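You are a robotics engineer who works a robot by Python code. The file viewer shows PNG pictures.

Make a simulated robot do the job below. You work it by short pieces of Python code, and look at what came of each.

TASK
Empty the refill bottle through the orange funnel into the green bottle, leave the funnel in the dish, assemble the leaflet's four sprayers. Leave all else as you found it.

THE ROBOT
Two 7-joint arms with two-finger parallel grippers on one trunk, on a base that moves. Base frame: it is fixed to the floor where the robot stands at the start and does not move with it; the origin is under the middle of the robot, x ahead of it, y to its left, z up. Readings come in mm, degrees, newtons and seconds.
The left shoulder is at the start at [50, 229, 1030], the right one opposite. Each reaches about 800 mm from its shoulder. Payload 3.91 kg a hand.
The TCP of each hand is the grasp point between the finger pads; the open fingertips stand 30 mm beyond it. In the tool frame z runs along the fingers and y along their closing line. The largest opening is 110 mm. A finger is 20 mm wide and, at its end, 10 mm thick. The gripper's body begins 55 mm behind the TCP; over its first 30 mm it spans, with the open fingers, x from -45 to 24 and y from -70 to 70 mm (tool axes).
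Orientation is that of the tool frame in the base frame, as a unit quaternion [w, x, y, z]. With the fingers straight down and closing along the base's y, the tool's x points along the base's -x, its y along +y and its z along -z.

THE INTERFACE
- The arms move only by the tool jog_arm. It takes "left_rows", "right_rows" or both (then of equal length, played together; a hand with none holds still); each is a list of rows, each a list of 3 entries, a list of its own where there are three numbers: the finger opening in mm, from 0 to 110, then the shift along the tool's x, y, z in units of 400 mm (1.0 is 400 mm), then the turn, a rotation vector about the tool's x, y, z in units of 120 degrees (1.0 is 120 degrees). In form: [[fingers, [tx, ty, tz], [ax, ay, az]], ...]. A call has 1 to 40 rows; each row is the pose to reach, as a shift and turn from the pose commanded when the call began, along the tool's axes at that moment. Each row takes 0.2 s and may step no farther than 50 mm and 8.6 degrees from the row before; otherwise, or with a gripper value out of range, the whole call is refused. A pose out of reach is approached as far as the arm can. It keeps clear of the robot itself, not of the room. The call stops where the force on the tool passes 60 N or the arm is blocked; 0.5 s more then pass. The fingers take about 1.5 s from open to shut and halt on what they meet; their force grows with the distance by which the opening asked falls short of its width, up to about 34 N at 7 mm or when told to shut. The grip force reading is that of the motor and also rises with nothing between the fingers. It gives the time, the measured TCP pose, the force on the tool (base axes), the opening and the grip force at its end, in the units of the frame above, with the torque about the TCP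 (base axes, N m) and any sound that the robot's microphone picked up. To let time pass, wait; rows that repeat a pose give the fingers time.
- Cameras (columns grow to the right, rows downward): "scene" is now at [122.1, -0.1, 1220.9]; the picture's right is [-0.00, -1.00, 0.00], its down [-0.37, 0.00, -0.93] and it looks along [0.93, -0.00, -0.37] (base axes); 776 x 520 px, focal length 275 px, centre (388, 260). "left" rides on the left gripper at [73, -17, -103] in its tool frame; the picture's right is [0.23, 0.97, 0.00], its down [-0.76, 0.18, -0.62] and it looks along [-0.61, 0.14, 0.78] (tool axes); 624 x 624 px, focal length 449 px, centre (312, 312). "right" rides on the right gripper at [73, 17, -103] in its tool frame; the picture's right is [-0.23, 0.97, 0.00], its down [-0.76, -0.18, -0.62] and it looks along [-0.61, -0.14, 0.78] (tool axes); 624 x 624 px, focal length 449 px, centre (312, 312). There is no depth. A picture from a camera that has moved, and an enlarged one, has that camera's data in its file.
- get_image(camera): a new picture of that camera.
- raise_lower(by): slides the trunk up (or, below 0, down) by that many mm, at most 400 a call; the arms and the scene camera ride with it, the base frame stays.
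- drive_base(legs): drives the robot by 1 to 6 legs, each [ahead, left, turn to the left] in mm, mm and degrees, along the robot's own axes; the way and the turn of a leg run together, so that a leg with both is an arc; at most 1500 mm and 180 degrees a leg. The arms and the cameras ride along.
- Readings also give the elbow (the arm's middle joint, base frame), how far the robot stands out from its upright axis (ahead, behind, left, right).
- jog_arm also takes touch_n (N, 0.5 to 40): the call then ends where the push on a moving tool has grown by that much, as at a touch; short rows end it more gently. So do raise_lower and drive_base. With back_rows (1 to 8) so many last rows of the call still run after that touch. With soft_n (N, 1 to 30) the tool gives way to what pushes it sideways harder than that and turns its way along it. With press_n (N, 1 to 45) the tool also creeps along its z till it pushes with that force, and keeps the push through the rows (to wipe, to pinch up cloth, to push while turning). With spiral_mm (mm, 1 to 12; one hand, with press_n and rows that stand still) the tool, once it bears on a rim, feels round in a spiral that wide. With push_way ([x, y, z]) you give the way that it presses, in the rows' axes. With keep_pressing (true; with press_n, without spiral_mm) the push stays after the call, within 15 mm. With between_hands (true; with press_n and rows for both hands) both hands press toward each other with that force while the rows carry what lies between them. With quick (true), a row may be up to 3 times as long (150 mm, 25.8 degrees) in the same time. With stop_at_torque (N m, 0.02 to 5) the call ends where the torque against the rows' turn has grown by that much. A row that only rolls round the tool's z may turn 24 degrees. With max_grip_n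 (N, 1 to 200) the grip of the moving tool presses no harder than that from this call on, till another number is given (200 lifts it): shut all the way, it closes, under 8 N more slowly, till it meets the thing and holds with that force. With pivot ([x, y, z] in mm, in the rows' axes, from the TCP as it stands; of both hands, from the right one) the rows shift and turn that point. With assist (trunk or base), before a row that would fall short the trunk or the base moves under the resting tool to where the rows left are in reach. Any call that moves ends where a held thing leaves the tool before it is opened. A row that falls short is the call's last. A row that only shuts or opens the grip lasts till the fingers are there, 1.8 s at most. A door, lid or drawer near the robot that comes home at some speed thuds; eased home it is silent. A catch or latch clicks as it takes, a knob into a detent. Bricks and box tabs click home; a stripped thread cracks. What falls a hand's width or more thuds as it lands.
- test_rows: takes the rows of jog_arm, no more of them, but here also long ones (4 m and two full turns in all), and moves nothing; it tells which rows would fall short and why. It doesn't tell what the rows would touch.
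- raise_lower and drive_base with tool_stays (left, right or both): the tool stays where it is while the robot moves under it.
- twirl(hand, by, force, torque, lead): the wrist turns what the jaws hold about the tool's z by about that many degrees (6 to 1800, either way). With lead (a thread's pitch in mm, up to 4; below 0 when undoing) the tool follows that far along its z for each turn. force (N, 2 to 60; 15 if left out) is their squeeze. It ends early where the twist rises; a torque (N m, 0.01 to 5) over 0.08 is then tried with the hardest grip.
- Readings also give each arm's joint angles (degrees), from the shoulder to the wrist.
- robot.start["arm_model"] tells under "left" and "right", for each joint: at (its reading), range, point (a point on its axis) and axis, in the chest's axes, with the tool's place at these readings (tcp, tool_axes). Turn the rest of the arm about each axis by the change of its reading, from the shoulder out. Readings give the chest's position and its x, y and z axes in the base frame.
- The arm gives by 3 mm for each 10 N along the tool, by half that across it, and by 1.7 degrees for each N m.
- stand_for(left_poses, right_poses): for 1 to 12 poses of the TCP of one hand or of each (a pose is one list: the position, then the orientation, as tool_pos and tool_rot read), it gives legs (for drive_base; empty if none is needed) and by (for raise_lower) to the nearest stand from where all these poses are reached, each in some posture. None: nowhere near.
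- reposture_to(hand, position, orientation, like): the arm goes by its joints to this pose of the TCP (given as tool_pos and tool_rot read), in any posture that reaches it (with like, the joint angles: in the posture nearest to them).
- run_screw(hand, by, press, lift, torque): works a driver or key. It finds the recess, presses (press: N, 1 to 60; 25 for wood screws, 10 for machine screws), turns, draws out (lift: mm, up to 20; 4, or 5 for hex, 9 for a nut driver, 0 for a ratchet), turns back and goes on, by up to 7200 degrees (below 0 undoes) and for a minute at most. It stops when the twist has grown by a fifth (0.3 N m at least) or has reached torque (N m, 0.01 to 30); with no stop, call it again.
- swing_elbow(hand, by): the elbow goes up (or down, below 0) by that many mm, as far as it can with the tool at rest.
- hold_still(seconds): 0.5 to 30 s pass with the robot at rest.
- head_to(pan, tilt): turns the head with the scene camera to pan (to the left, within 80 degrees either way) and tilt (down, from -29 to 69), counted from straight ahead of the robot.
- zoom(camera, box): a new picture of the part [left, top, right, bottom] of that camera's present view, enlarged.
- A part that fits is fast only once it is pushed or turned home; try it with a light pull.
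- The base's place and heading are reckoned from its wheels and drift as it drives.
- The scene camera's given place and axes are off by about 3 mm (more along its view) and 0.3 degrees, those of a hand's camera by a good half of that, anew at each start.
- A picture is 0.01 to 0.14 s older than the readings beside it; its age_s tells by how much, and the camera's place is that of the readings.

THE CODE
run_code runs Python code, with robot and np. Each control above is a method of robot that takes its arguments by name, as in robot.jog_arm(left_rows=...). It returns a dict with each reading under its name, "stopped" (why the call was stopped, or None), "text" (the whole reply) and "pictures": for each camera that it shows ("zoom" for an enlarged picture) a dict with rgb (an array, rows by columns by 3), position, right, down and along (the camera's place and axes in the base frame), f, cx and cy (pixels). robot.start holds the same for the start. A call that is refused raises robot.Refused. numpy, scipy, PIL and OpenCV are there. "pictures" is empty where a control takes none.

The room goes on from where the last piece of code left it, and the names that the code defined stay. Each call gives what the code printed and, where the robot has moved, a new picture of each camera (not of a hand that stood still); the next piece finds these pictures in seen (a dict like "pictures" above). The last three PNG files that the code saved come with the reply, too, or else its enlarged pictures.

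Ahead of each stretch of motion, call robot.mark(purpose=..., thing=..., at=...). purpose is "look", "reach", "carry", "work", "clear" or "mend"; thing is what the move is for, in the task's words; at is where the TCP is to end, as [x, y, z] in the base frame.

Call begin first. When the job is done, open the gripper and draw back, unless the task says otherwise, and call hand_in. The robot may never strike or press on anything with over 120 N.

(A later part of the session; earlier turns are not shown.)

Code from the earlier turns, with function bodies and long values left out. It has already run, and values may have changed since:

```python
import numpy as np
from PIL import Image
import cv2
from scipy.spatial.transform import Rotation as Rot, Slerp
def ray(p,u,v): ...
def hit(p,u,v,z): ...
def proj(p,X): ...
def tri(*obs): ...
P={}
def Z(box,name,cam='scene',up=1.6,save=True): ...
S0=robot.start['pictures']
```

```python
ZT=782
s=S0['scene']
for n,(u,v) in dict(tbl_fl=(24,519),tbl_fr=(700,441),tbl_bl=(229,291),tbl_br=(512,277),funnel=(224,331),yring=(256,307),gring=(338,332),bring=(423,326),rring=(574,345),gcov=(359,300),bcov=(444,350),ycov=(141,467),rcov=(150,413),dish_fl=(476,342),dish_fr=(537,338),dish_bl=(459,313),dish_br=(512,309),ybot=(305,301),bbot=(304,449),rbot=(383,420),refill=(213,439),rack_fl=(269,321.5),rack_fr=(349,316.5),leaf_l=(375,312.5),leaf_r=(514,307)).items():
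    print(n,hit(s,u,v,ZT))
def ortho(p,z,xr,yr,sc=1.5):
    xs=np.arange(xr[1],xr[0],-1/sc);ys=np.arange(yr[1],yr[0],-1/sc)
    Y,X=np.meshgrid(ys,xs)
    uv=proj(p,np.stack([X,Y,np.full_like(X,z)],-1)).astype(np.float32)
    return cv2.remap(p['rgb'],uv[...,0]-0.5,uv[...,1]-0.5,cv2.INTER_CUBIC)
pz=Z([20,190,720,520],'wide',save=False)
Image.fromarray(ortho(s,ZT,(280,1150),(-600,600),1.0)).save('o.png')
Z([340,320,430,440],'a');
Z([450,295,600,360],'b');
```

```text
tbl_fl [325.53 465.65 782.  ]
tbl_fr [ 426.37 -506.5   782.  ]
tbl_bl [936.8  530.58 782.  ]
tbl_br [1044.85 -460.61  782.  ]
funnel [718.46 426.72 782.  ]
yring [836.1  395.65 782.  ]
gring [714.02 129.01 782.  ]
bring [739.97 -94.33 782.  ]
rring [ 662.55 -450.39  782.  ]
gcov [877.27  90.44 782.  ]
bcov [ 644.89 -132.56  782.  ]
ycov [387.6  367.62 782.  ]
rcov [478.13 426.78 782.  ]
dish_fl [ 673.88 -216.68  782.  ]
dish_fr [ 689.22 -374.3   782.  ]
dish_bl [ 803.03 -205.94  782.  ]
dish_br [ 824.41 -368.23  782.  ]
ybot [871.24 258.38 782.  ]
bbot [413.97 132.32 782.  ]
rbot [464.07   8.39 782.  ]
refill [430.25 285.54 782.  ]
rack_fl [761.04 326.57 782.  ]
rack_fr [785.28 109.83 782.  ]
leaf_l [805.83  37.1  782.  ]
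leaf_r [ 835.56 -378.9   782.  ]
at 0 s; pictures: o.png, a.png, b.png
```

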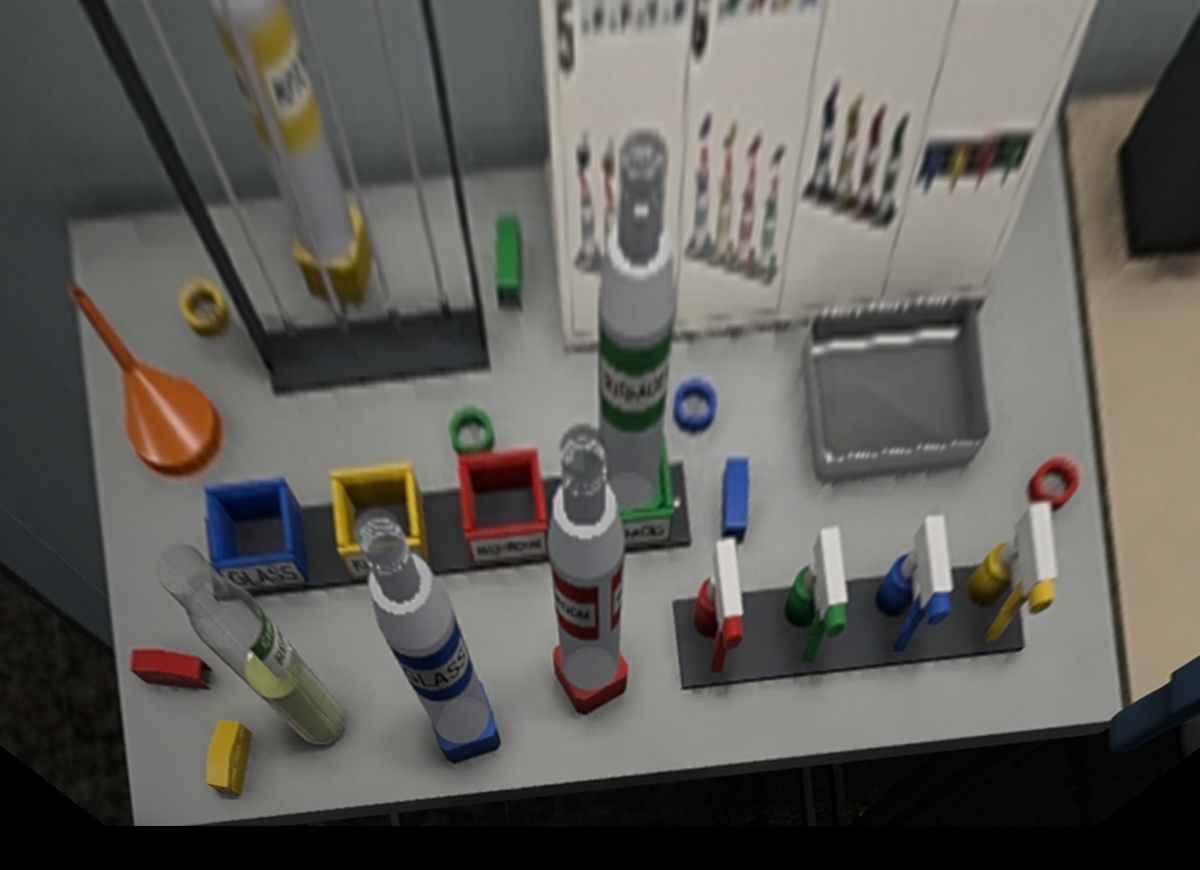

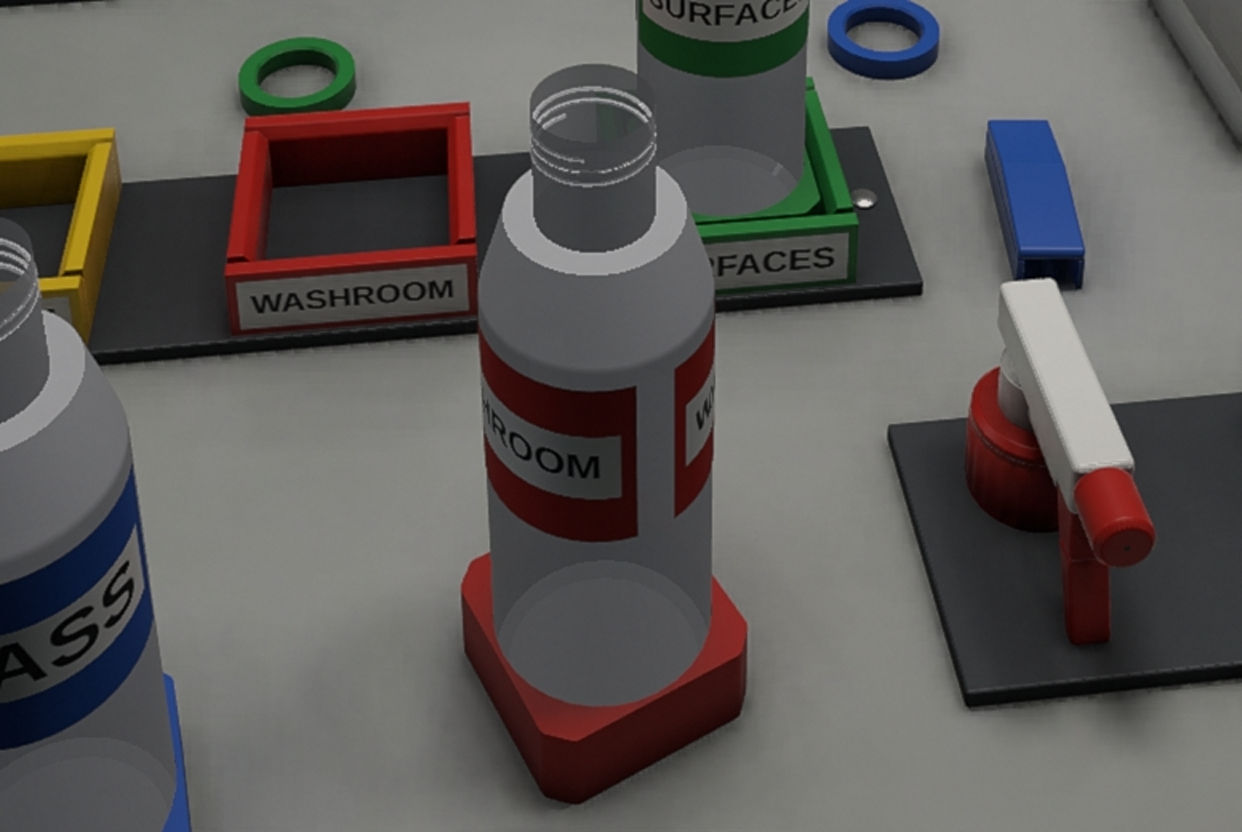

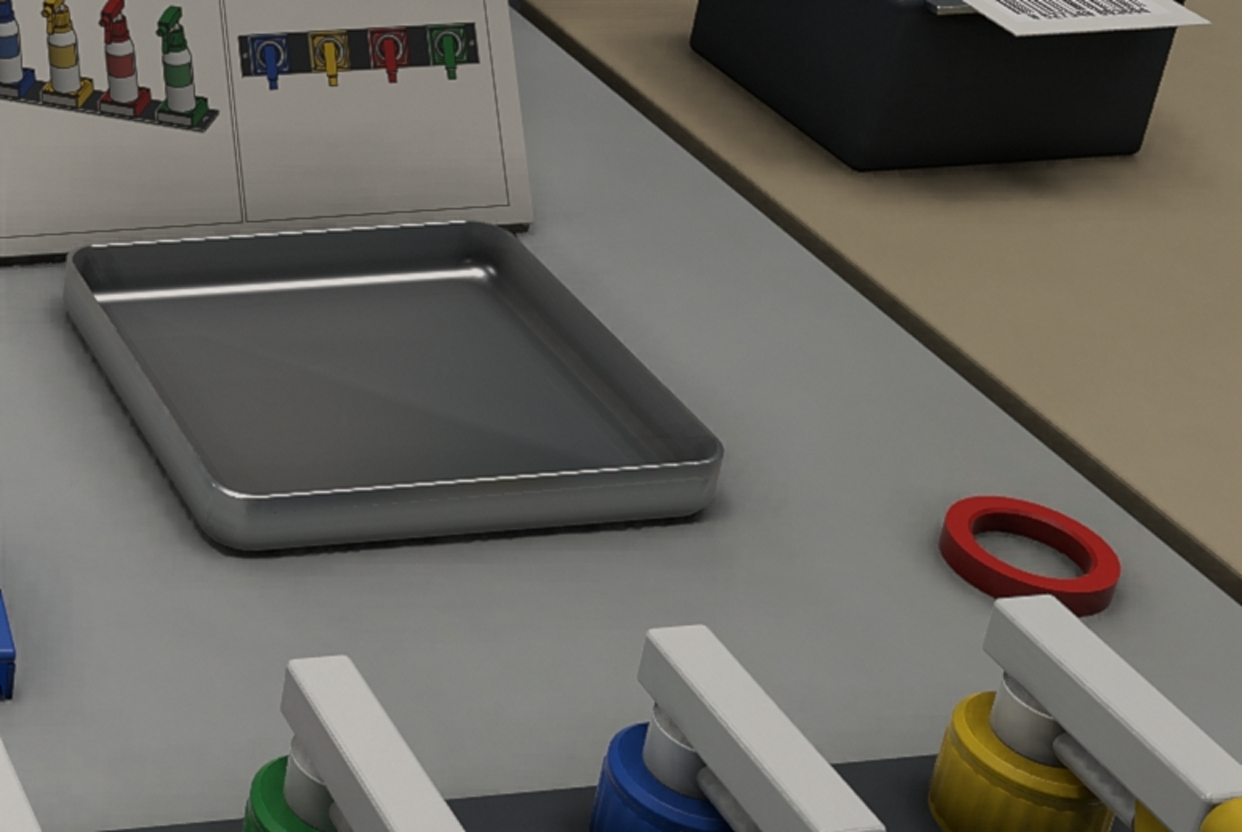

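```python
robot.mark(purpose='look',thing='room between robot and bench',at=[351,347,1089])
r=robot.head_to(pan=0,tilt=58)
print(r['text'])
S1=robot.get_image(camera='scene')['pictures']['scene']
print({a:(b if a!='rgb' else b.shape) for a,b in S1.items()})
g=(np.clip((S1['rgb']/255.)**0.5,0,1)*255).astype(np.uint8)
Image.fromarray(g).resize((1552,1040),Image.LANCZOS).save('a.png')
```

```text
time_s: 1.4
left_tool_pos: [351.2, 346.6, 1088.7]
left_tool_rot: [0.001, -0.001, 1.0, 0.0]
left_contact_force: [-1.1, -0.1, -0.8]
left_torque: [-0.02, -0.01, -0.01]
left_finger_gap: 109.7
left_grip_force: 0.2
left_joint angles: [-6.2, 125.7, 30.0, 103.9, 130.2, -99.3, 29.1]
left_elbow: [90.2, 476.6, 1213.5]
right_tool_pos: [286.9, -345.0, 1004.4]
right_tool_rot: [0.0, 0.001, 1.0, 0.0]
right_contact_force: [-0.8, 0.0, 0.3]
right_torque: [0.01, -0.01, 0.01]
right_finger_gap: 110.0
right_grip_force: 0.0
right_joint angles: [13.1, 112.1, 11.6, 126.3, -57.6, 96.2, -142.2]
right_elbow: [43.9, -515.6, 1151.8]
trunk travel left (down, up): [-250.0, 253.0]
robot x, y, heading: [1.3, -3.5, 0.1]
stands out: [398.0, 295.0, 549.0, 588.0]
chest position: [0.8, -0.3, 1030.3]
chest axes: [[1.0, 0.0, 0.0], [0.0, 1.0, 0.0], [0.0, 0.0, 1.0]]
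head pan, tilt: [0.0, 58.0]
{'position': array([  98.2,   -0.1, 1168.3]), 'right': array([-0., -1.,  0.]), 'down': array([-0.85,  0.  , -0.53]), 'along': array([ 0.53, -0.  , -0.85]), 'f': 275.1, 'cx': 388.0, 'cy': 260.0, 'age_s': 0.016, 'rgb': (520, 776, 3)}
at 1 s; pictures: scene, a.png
```

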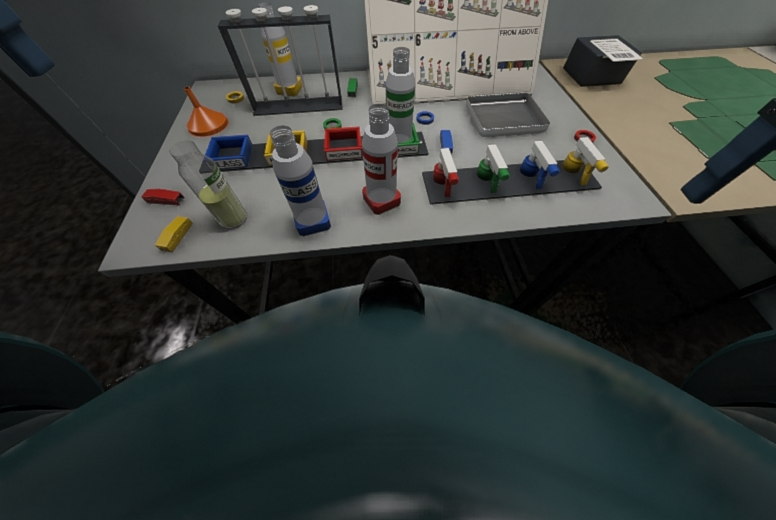

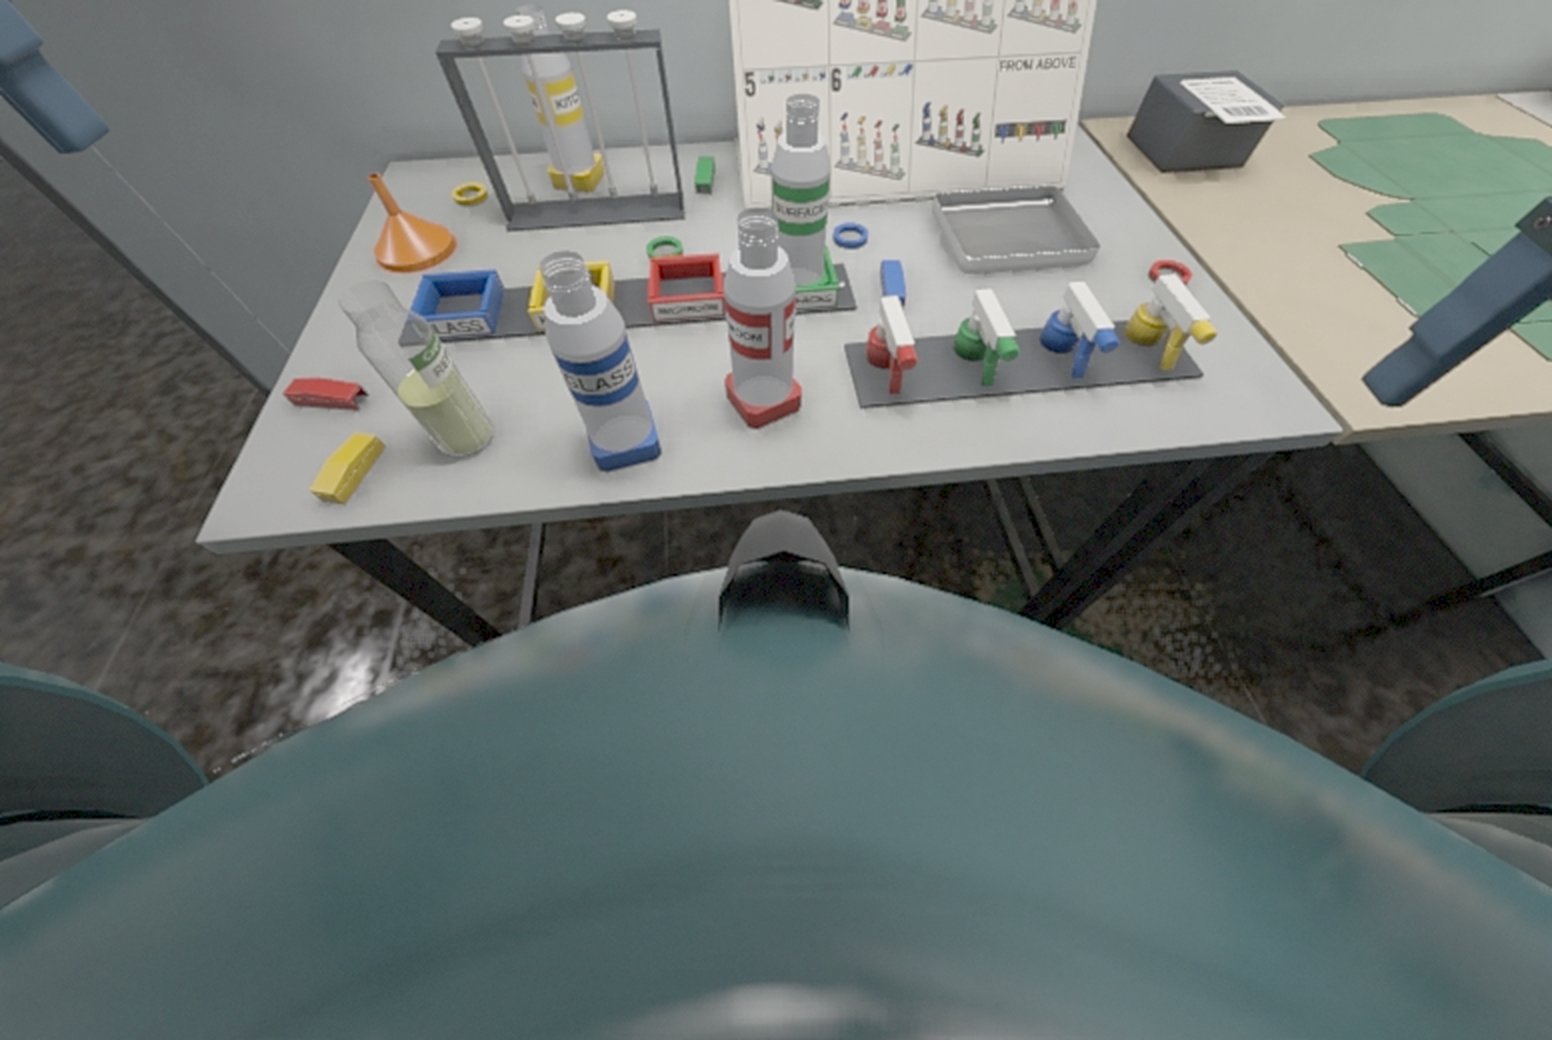

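```python
from scipy.optimize import least_squares
AM=robot.start['arm_model']
def q2R(q): return Rot.from_quat([q[1],q[2],q[3],q[0]]).as_matrix()
def R2q(R):
    q=Rot.from_matrix(R).as_quat(); return [float(q[3]),float(q[0]),float(q[1]),float(q[2])]
def rv(v): 
    v=np.asarray(v,float);th=np.linalg.norm(v)
    if th<1e-12: return np.eye(3)
    k=v/th;K=np.array([[0,-k[2],k[1]],[k[2],0,-k[0]],[-k[1],k[0],0]])
    return np.eye(3)+np.sin(th)*K+(1-np.cos(th))*K@K
def Rz(d): return rv([0,0,np.radians(d)])
def Ry(d): return rv([0,np.radians(d),0])
def Rx(d): return rv([np.radians(d),0,0])
ARM={}
for h in ('left','right'):
    m=AM[h]; ax=np.array(m['axis']);ax/=np.linalg.norm(ax,axis=1)[:,None]
    T=np.array(m['tool_axes']).T; U,_,Vt=np.linalg.svd(T)
    ARM[h]=dict(at=np.array(m['at']),rng=np.array(m['range']),pt=np.array(m['point']),ax=ax,tcp=np.array(m['tcp']),R=U@Vt)
def fk(h,q,full=False):
    a=ARM[h];R=np.eye(3);t=np.zeros(3);pts=[];axs=[]
    for i in range(7):
        pts.append(R@a['pt'][i]+t);axs.append(R@a['ax'][i])
        Ri=rv(a['ax'][i]*np.radians(q[i]-a['at'][i]));ti=a['pt'][i]-Ri@a['pt'][i]
        t=R@ti+t;R=R@Ri
    p=R@a['tcp']+t;Rt=R@a['R']
    return (p,Rt,np.array(pts),np.array(axs)) if full else (p,Rt)
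for h in ARM:
    p,R,pts,axs=fk(h,[0,0,0,0,0,0,0],True);print(h,p,'\n',R,'\n',pts,'\n',axs)
    for q4 in (2,10,20,30,144):
        p,R,pts,axs=fk(h,[0,0,0,q4,0,0,0],True);print(q4,np.linalg.norm(pts[5]-pts[1]))
def ik(h,p,R,q0,it=60,w=0.05,margin=3):
    a=ARM[h];q=np.array(q0,float);lo=a['rng'][:,0]+margin;hi=a['rng'][:,1]-margin
    mid=(lo+hi)/2;half=(hi-lo)/2
    for k in range(it):
        pp,RR,pts,axs=fk(h,q,True)
        e=np.r_[(p-pp)/300,Rot.from_matrix(R@RR.T).as_rotvec()]
        J=np.vstack([np.cross(axs,pp-pts).T/300,axs.T])
        Jp=J.T@np.linalg.inv(J@J.T+1e-3*np.eye(6))
        dq=Jp@e
        if k<it-15:
            x=(q-mid)/half
            dq+=(np.eye(7)-Jp@J)@(-w*x**3)
        n=np.abs(dq).max()
        if n>0.3: dq*=0.3/n
        q=np.clip(q+np.degrees(dq),lo,hi)
    pp,RR=fk(h,q)
    return q,np.linalg.norm(p-pp),np.degrees(np.linalg.norm(Rot.from_matrix(R@RR.T).as_rotvec()))
RD=np.array([[-1,0,0],[0,1,0],[0,0,-1.]])
for hand,pos in (('left',[871,258,950]),('left',[877,90,810]),('left',[836,396,810])):
    r=robot.stand_for(left_poses=[pos+R2q(RD)]);print(r['text'])
```

```text
left [  50.09  229.04 -800.04] 
 [[-1.  0.  0.]
 [ 0.  1.  0.]
 [-0.  0. -1.]] 
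 [[  50.    164.6     0.  ]
 [  50.    229.      0.  ]
 [  49.97  229.    -92.95]
 [  70.05  228.97 -310.04]
 [  50.14  228.99 -406.04]
 [  50.15  229.06 -610.04]
 [  50.14  229.05 -665.04]] 
 [[ 0. -1.  0.]
 [ 1.  0.  0.]
 [-0. -0.  1.]
 [-0. -1. -0.]
 [-0. -0.  1.]
 [-0. -1. -0.]
 [-0. -0.  1.]]
2 610.6420056538487
10 611.1989029264428
20 607.7098276953313
30 599.5969904997705
144 226.70975430919566
right [  50.07 -229.01 -800.05] 
 [[-1.  0. -0.]
 [ 0.  1. -0.]
 [ 0. -0. -1.]] 
 [[  50.   -164.6     0.  ]
 [  50.   -229.      0.  ]
 [  50.02 -228.98  -93.  ]
 [  69.99 -229.06 -310.02]
 [  50.   -229.01 -406.09]
 [  50.02 -229.   -610.05]
 [  50.03 -229.02 -665.05]] 
 [[ 0. -1.  0.]
 [-1.  0. -0.]
 [ 0.  0. -1.]
 [ 0. -1.  0.]
 [-0. -0. -1.]
 [-0. -1.  0.]
 [-0. -0. -1.]]
2 610.6509199172019
10 611.2084893359112
20 607.720175718584
30 599.6080072134394
144 226.71991042628258
legs: [[150.0, 75.0, 0.0], [0.0, 0.0, -60.0]]
by: 100.0
legs: [[150.0, 0.0, 0.0], [0.0, 0.0, -60.0]]
by: 0.0
legs: [[150.0, 150.0, 0.0], [0.0, 0.0, -60.0]]
by: -100.0
at 1 s; pictures: scene
```

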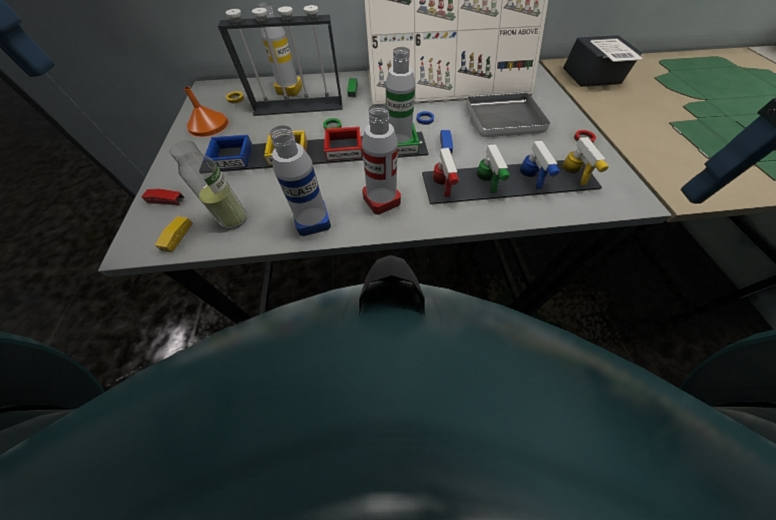

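```python
for x in (700,750,800,830,860,900,950,1000):
    R=Rz(6)@RD
    pl=Rz(6)@np.array([x,229,900]);pr=Rz(6)@np.array([x,-229,900])
    r=robot.stand_for(left_poses=[list(pl)+R2q(R)],right_poses=[list(pr)+R2q(R)]);print(x,r['text'].replace('\n',' '))
```

```text
700 legs: [[225.0, 0.0, 0.0]] by: 0.0
750 legs: [[225.0, 75.0, 0.0]] by: 0.0
800 legs: [[225.0, 75.0, 0.0]] by: 0.0
830 legs: [[225.0, 75.0, 0.0]] by: 0.0
860 legs: None by: None
900 legs: None by: None
950 legs: None by: None
1000 legs: None by: None
at 1 s; pictures: scene
```

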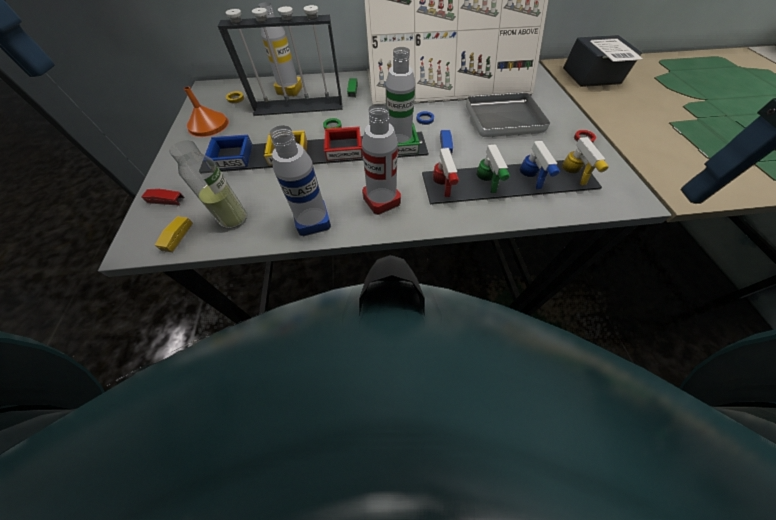

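```python
for x,z in ((830,1000),(830,1100),(830,1200),(830,800),(800,1200)):
    R=Rz(6)@RD
    pl=Rz(6)@np.array([x,229,z]);pr=Rz(6)@np.array([x,-229,z])
    r=robot.stand_for(left_poses=[list(pl)+R2q(R)],right_poses=[list(pr)+R2q(R)]);print(x,z,r['text'].replace('\n',' '))
Z([175,80,240,140],'f1');Z([160,135,260,235],'f2');Z([335,0,400,110],'f3')
```

```text
830 1000 legs: [[225.0, 75.0, 0.0]] by: 100.0
830 1100 legs: None by: None
830 1200 legs: None by: None
830 800 legs: [[225.0, 75.0, 0.0]] by: 0.0
800 1200 legs: None by: None
at 1 s; pictures: scene, f1.png, f2.png, f3.png
```

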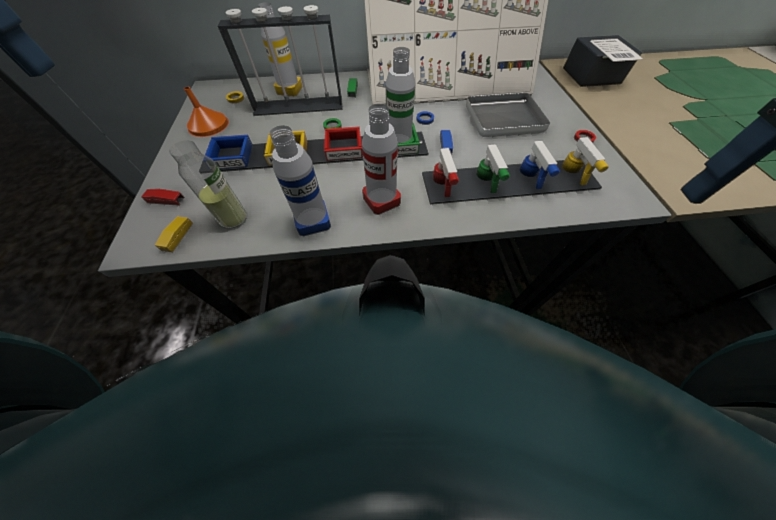

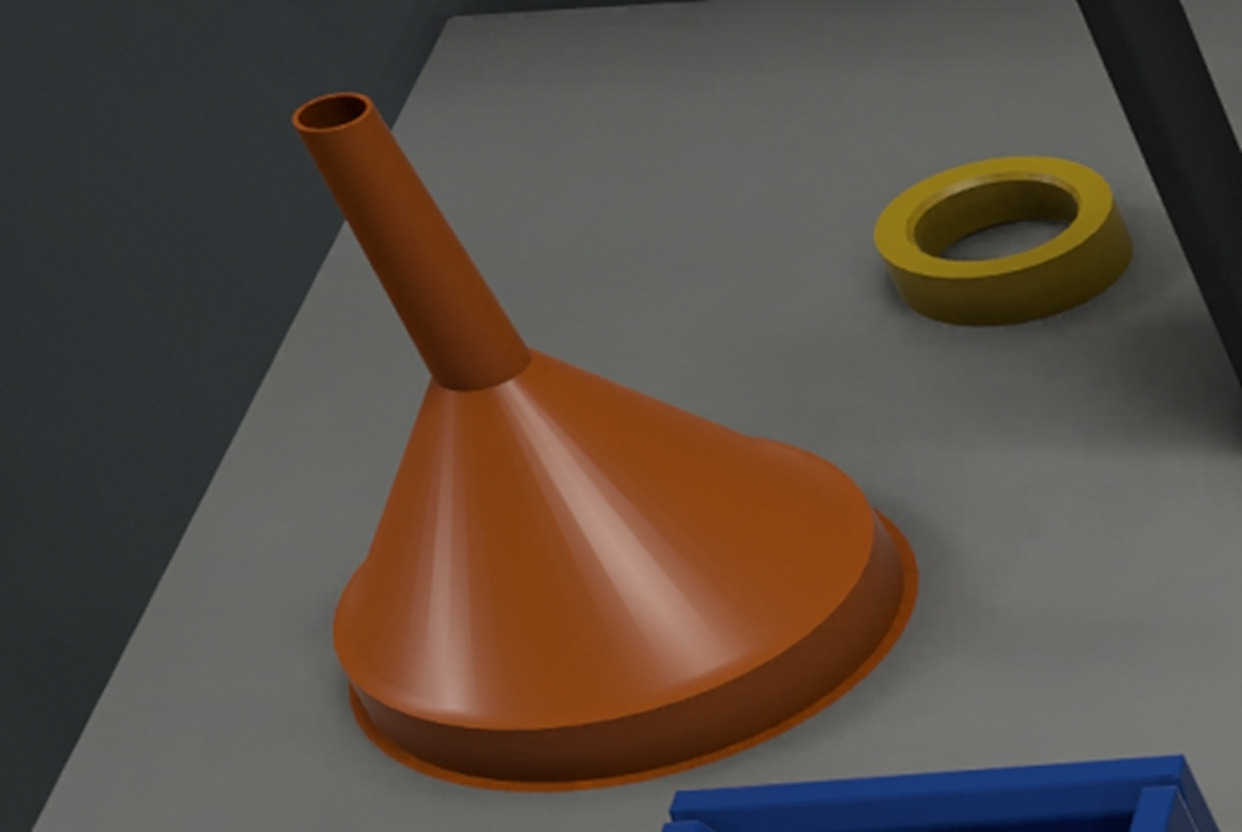

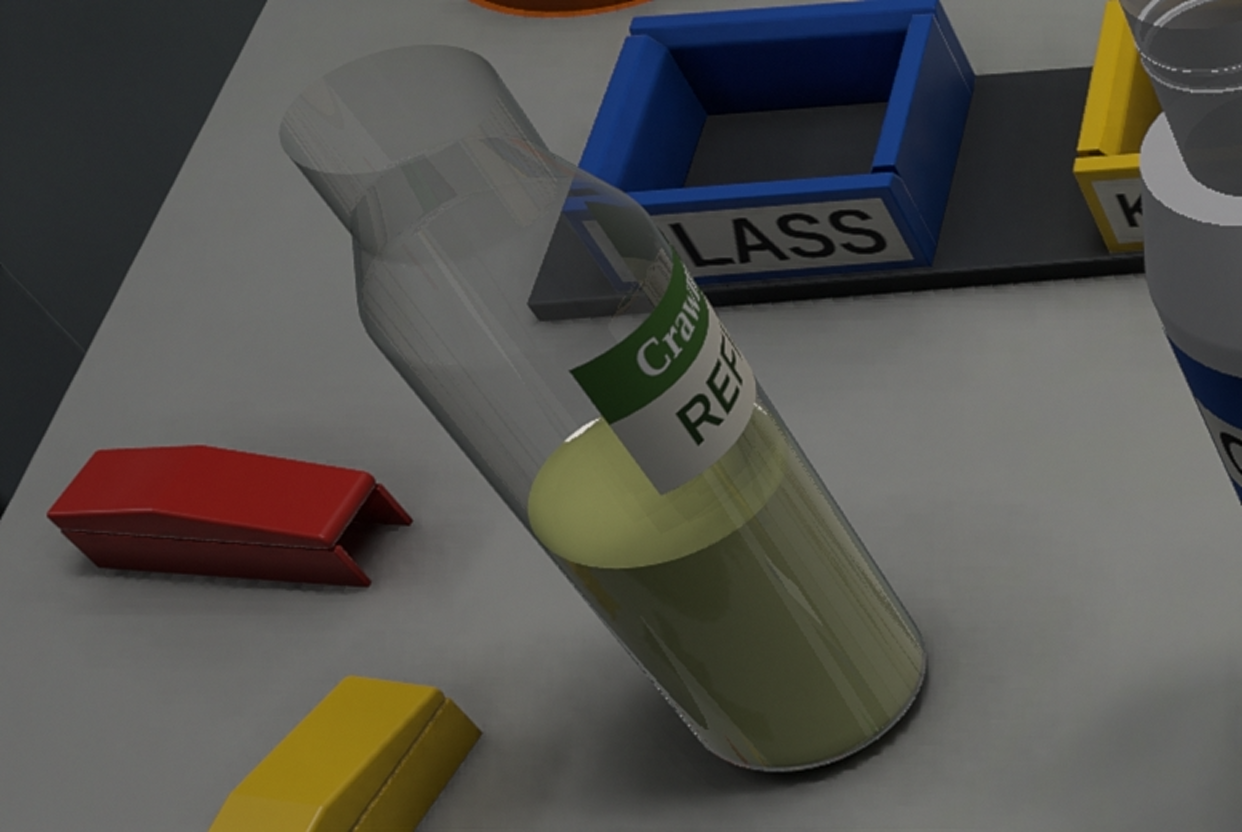

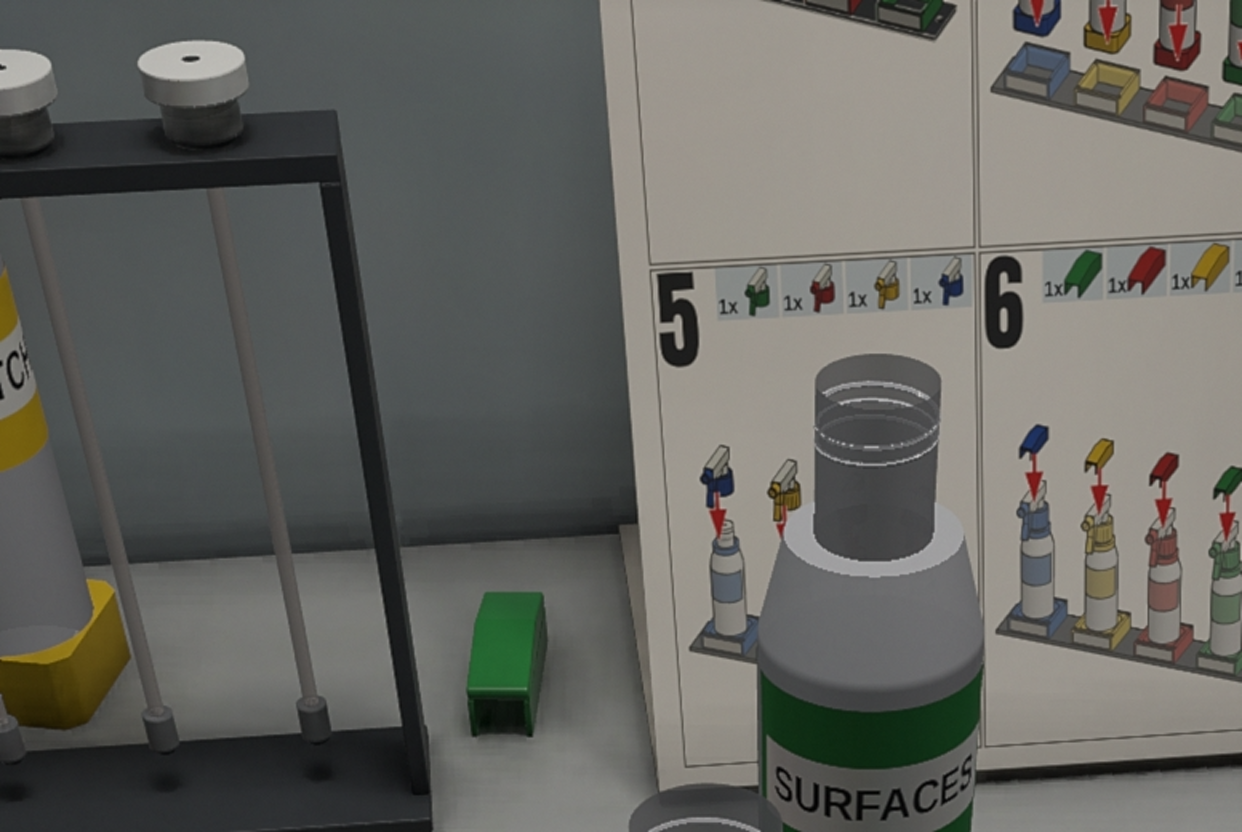

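```python
def fitrev(circs,xy0,fix={}):
    # circs: list of (name,z0,r0,[(pic,[(u,v),..]),..]); fix: {('z',name):val}
    names=[c[0] for c in circs]
    def unpack(x):
        d={}
        for i,c in enumerate(circs):
            d[c[0]]=(fix.get(('z',c[0]),x[2+2*i]),fix.get(('r',c[0]),x[3+2*i]))
        return d
    def res(x):
        d=unpack(x);out=[]
        for c in circs:
            z,r=d[c[0]]
            for p,pts in c[3]:
                for u,v in pts:
                    X=hit(p,u,v,z);out.append(np.hypot(X[0]-x[0],X[1]-x[1])-r)
        return np.r_[out,1e-4*(x-x0)]
    x0=np.r_[xy0,np.array([[c[1],c[2]] for c in circs]).ravel()].astype(float)
    s=least_squares(res,x0)
    d=unpack(s.x);print('axis',s.x[:2],'rms',np.sqrt(np.mean(s.fun**2)).round(2),{k:(round(v[0],1),round(v[1],2)) for k,v in d.items()})
    return s.x[:2],d
f1=P['f1'];f2=P['f2'];f3=P['f3']
fitrev([('flange',783,48,[(f1,[(349,690),(400,757),(550,792),(750,745),(880,655),(918,575),(895,525)])]),
 ('band',793,45,[(f1,[(334,630),(380,700),(520,728),(700,692),(820,615),(874,525),(830,463)])]),
 ('junc',835,8,[(f1,[(436,380),(468,391),(510,380),(531,357)])]),
 ('tip',875,6,[(f1,[(292,119),(320,132),(360,120),(374,103),(347,92),(310,100)])])],[718,427],{('z','flange'):783})
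fitrev([('top',791,22,[(f1,[(874,238),(900,269),(960,277),(1050,256),(1105,215),(1112,192),(1030,156),(930,179)])]),
 ('bot',782,22,[(f1,[(915,311),(980,325),(1070,305),(1125,265),(1133,243)])]),
 ('inner',790,15,[(f1,[(915,236),(950,260),(1010,257),(1065,230),(1077,205),(1025,180),(950,199)])])],[836,396],{('z','bot'):782})
l2=P['l2']
fitrev([('bot',783,27,[(f2,[(705,745),(740,767),(790,771),(860,750),(910,710),(927,665)])]),
 ('liq',840,27,[(f2,[(529,505),(560,555),(620,568),(700,553),(760,515),(570,440)])]),
 ('lip',930,19,[(f2,[(280,132),(300,165),(345,174),(420,157),(480,112),(490,70),(425,44),(340,68)])])],[430,285],{('z','bot'):783})
sc=P['sc']
fitrev([('base',802,28,[(sc,[(1001,522),(1025,560),(1070,568),(1140,545),(1185,495),(1190,465)])]),
 ('sh',930,21,[(sc,[(953,175),(975,203),(1020,209),(1075,190),(1115,145),(1118,118)])]),
 ('neckbot',930,14,[(sc,[(985,175),(1020,186),(1060,177),(1090,150)])]),
 ('lip',960,14,[(sc,[(963,68),(985,40),(1035,18),(1075,30),(1079,50),(1050,80),(1000,93),(970,85)])])],[414,132],{('z','base'):802})
```

```text
axis [718.22 426.9 ] rms 0.32 {'flange': (783, np.float64(46.09)), 'band': (np.float64(792.3), np.float64(43.16)), 'junc': (np.float64(827.5), np.float64(7.34)), 'tip': (np.float64(866.3), np.float64(5.87))}
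axis [836.64 396.96] rms 0.36 {'top': (np.float64(790.2), np.float64(21.09)), 'bot': (782, np.float64(21.68)), 'inner': (np.float64(789.2), np.float64(14.23))}
axis [430.96 283.6 ] rms 0.39 {'bot': (783, np.float64(24.35)), 'liq': (np.float64(844.6), np.float64(24.14)), 'lip': (np.float64(928.4), np.float64(16.57))}
axis [420.69 134.  ] rms 0.45 {'base': (802, np.float64(27.0)), 'sh': (np.float64(927.0), np.float64(20.6)), 'neckbot': (np.float64(928.1), np.float64(14.64)), 'lip': (np.float64(956.7), np.float64(13.62))}
at 1 s; pictures: none, as the robot has not moved
```

```python
for y in (75,150,225,300):
  for x in (825,750):
    pl=np.array([x,229+y,860]);pr=np.array([x,-229+y,860])
    r=robot.stand_for(left_poses=[list(pl)+R2q(RD),list(pl+[-280,470,0])+R2q(RD)],right_poses=[list(pr)+R2q(RD)]);print(x,y,r['text'].replace('\n',' '))
def gam(name,g=0.45):
    p=P[name];Image.fromarray((np.clip((p['rgb']/255.)**g,0,1)*255).astype(np.uint8)).save(name+'.png')
Z([90,240,330,360],'g1');gam('g1')
Z([250,0,624,200],'g2','left');gam('g2')
Z([100,0,400,300],'g3','right');gam('g3')
```

```text
825 75 legs: [[225.0, 75.0, 0.0]] by: 0.0
750 75 legs: [[225.0, 75.0, 0.0]] by: 0.0
825 150 legs: None by: None
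750 150 legs: [[225.0, 75.0, 0.0]] by: 0.0
825 225 legs: None by: None
750 225 legs: [[150.0, 225.0, 0.0]] by: 0.0
825 300 legs: None by: None
750 300 legs: None by: None
at 1 s; pictures: scene, g1.png, g2.png, g3.png
```

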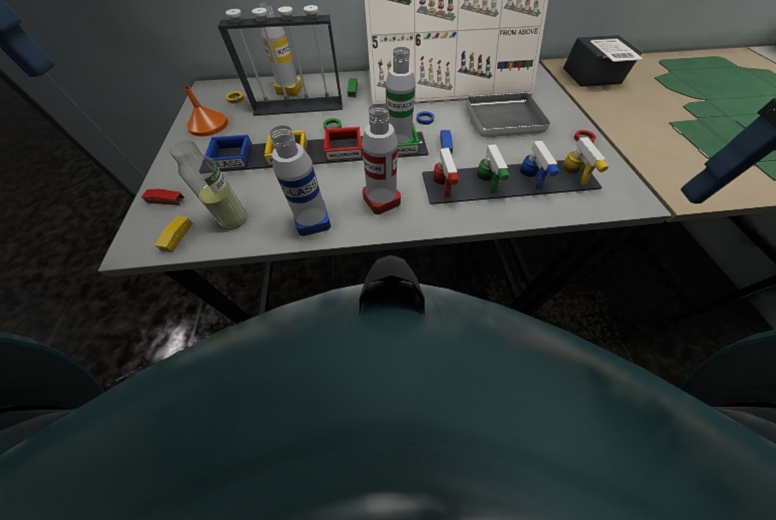

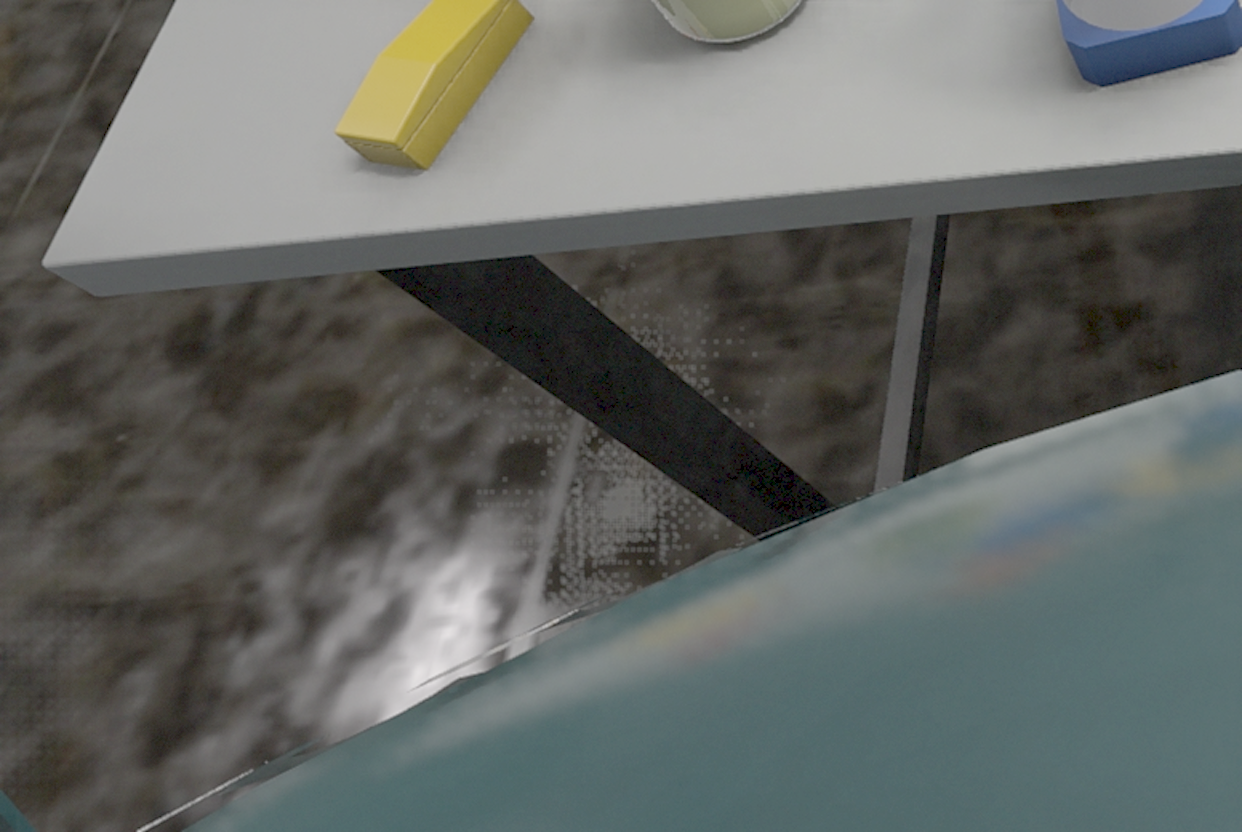

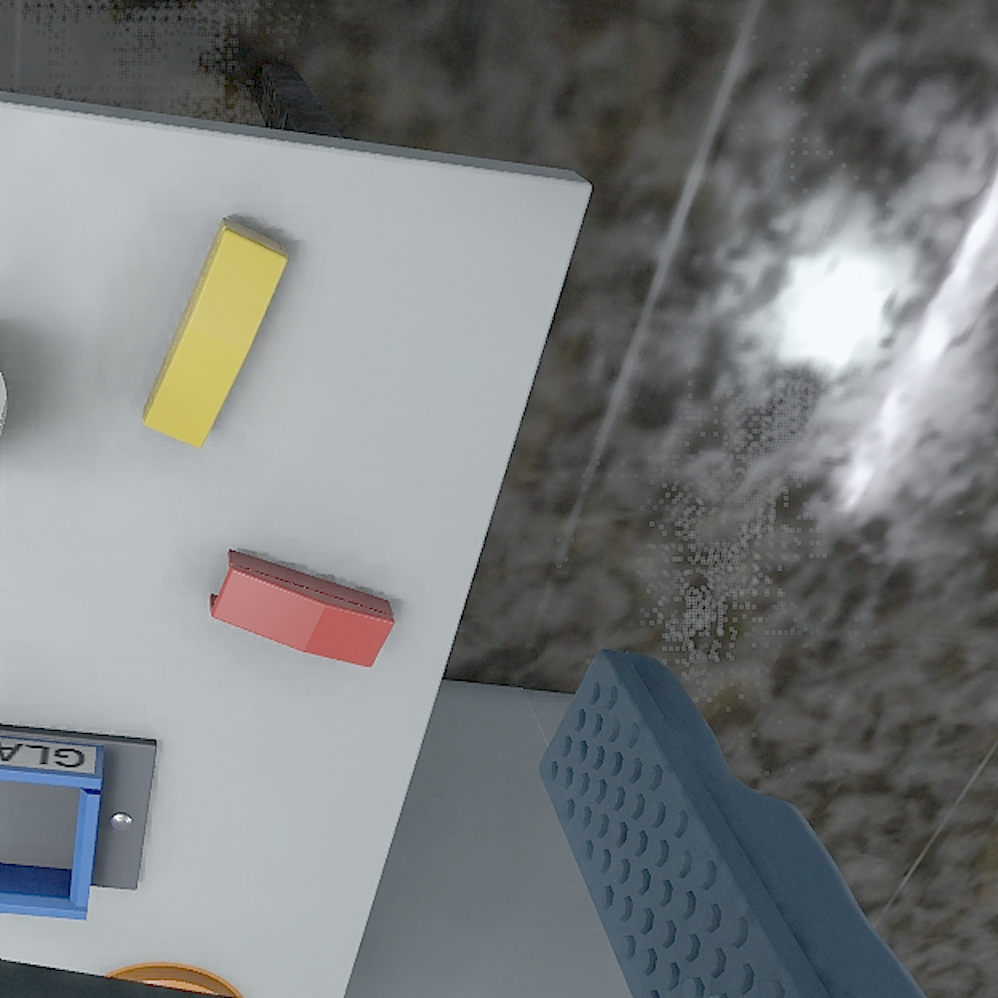

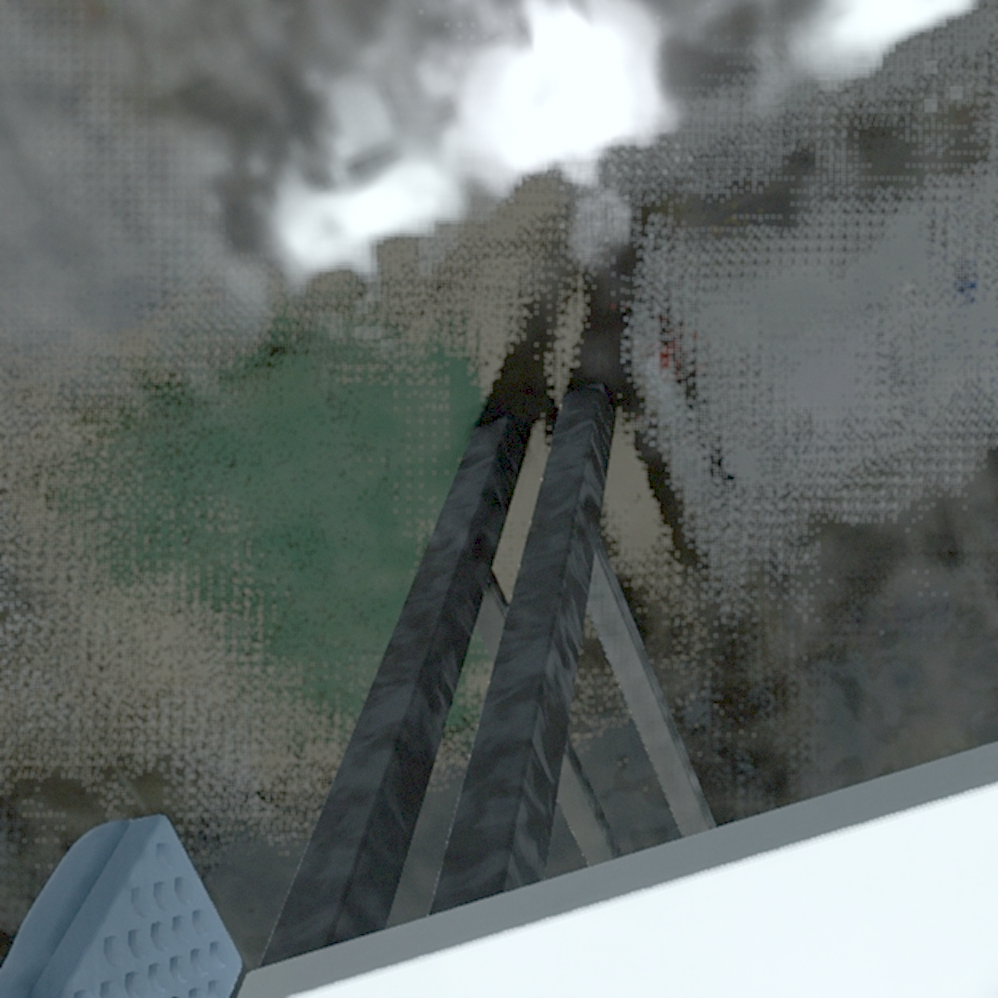

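```python
print(hit(P['g2'],265,65,0),hit(P['g2'],297,68,0),hit(P['g3'],570,393,0),hit(P['g3'],605,385,0))
ST=robot.start
def pose(h,r=None):
    r=r or ST
    return np.array(r[h+'_tool_pos'],float),q2R(r[h+'_tool_rot'])
def show(name,polys=(),pts=(),g=1.0,out=None,col=(255,0,0)):
    p=P[name] if isinstance(name,str) else name
    im=(np.clip((p['rgb']/255.)**g,0,1)*255).astype(np.uint8).copy()
    for X in polys:
        uv=proj(p,X)-0.5
        cv2.polylines(im,[np.round(uv*16).astype(np.int32)],False,col,1,cv2.LINE_AA,4)
    for X in pts:
        uv=proj(p,X)-0.5
        cv2.drawMarker(im,(int(round(uv[0])),int(round(uv[1]))),(255,0,255),cv2.MARKER_CROSS,12,1)
    Image.fromarray(im).save((out or name)+'.png')
def fingers(h,r=None):
    r=r or ST;p,R=pose(h,r);g=r[h+'_finger_gap']/2
    return [p+np.array([[10,s*g,-10],[10,s*g,30],[-10,s*g,30],[-10,s*g,-10]])@R.T for s in (1,-1)]+[p+np.array([[10,s*g,30],[10,s*(g+10),30]])@R.T for s in (1,-1)]
Z([50,150,200,300],'k1','left');show('k1',fingers('left'),g=0.5)
Z([430,225,580,375],'k2','left');show('k2',fingers('left'),g=0.5)
Z([430,150,580,300],'k3','right');show('k3',fingers('right'),g=0.5)
Z([50,225,200,375],'k4','right',save=False)
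```

```text
[378.13 438.71   0.  ] [374.05 465.55   0.  ] [ 486.18 -490.89    0.  ] [ 486.65 -465.41    0.  ]
at 1 s; pictures: k1.png, k2.png, k3.png
```

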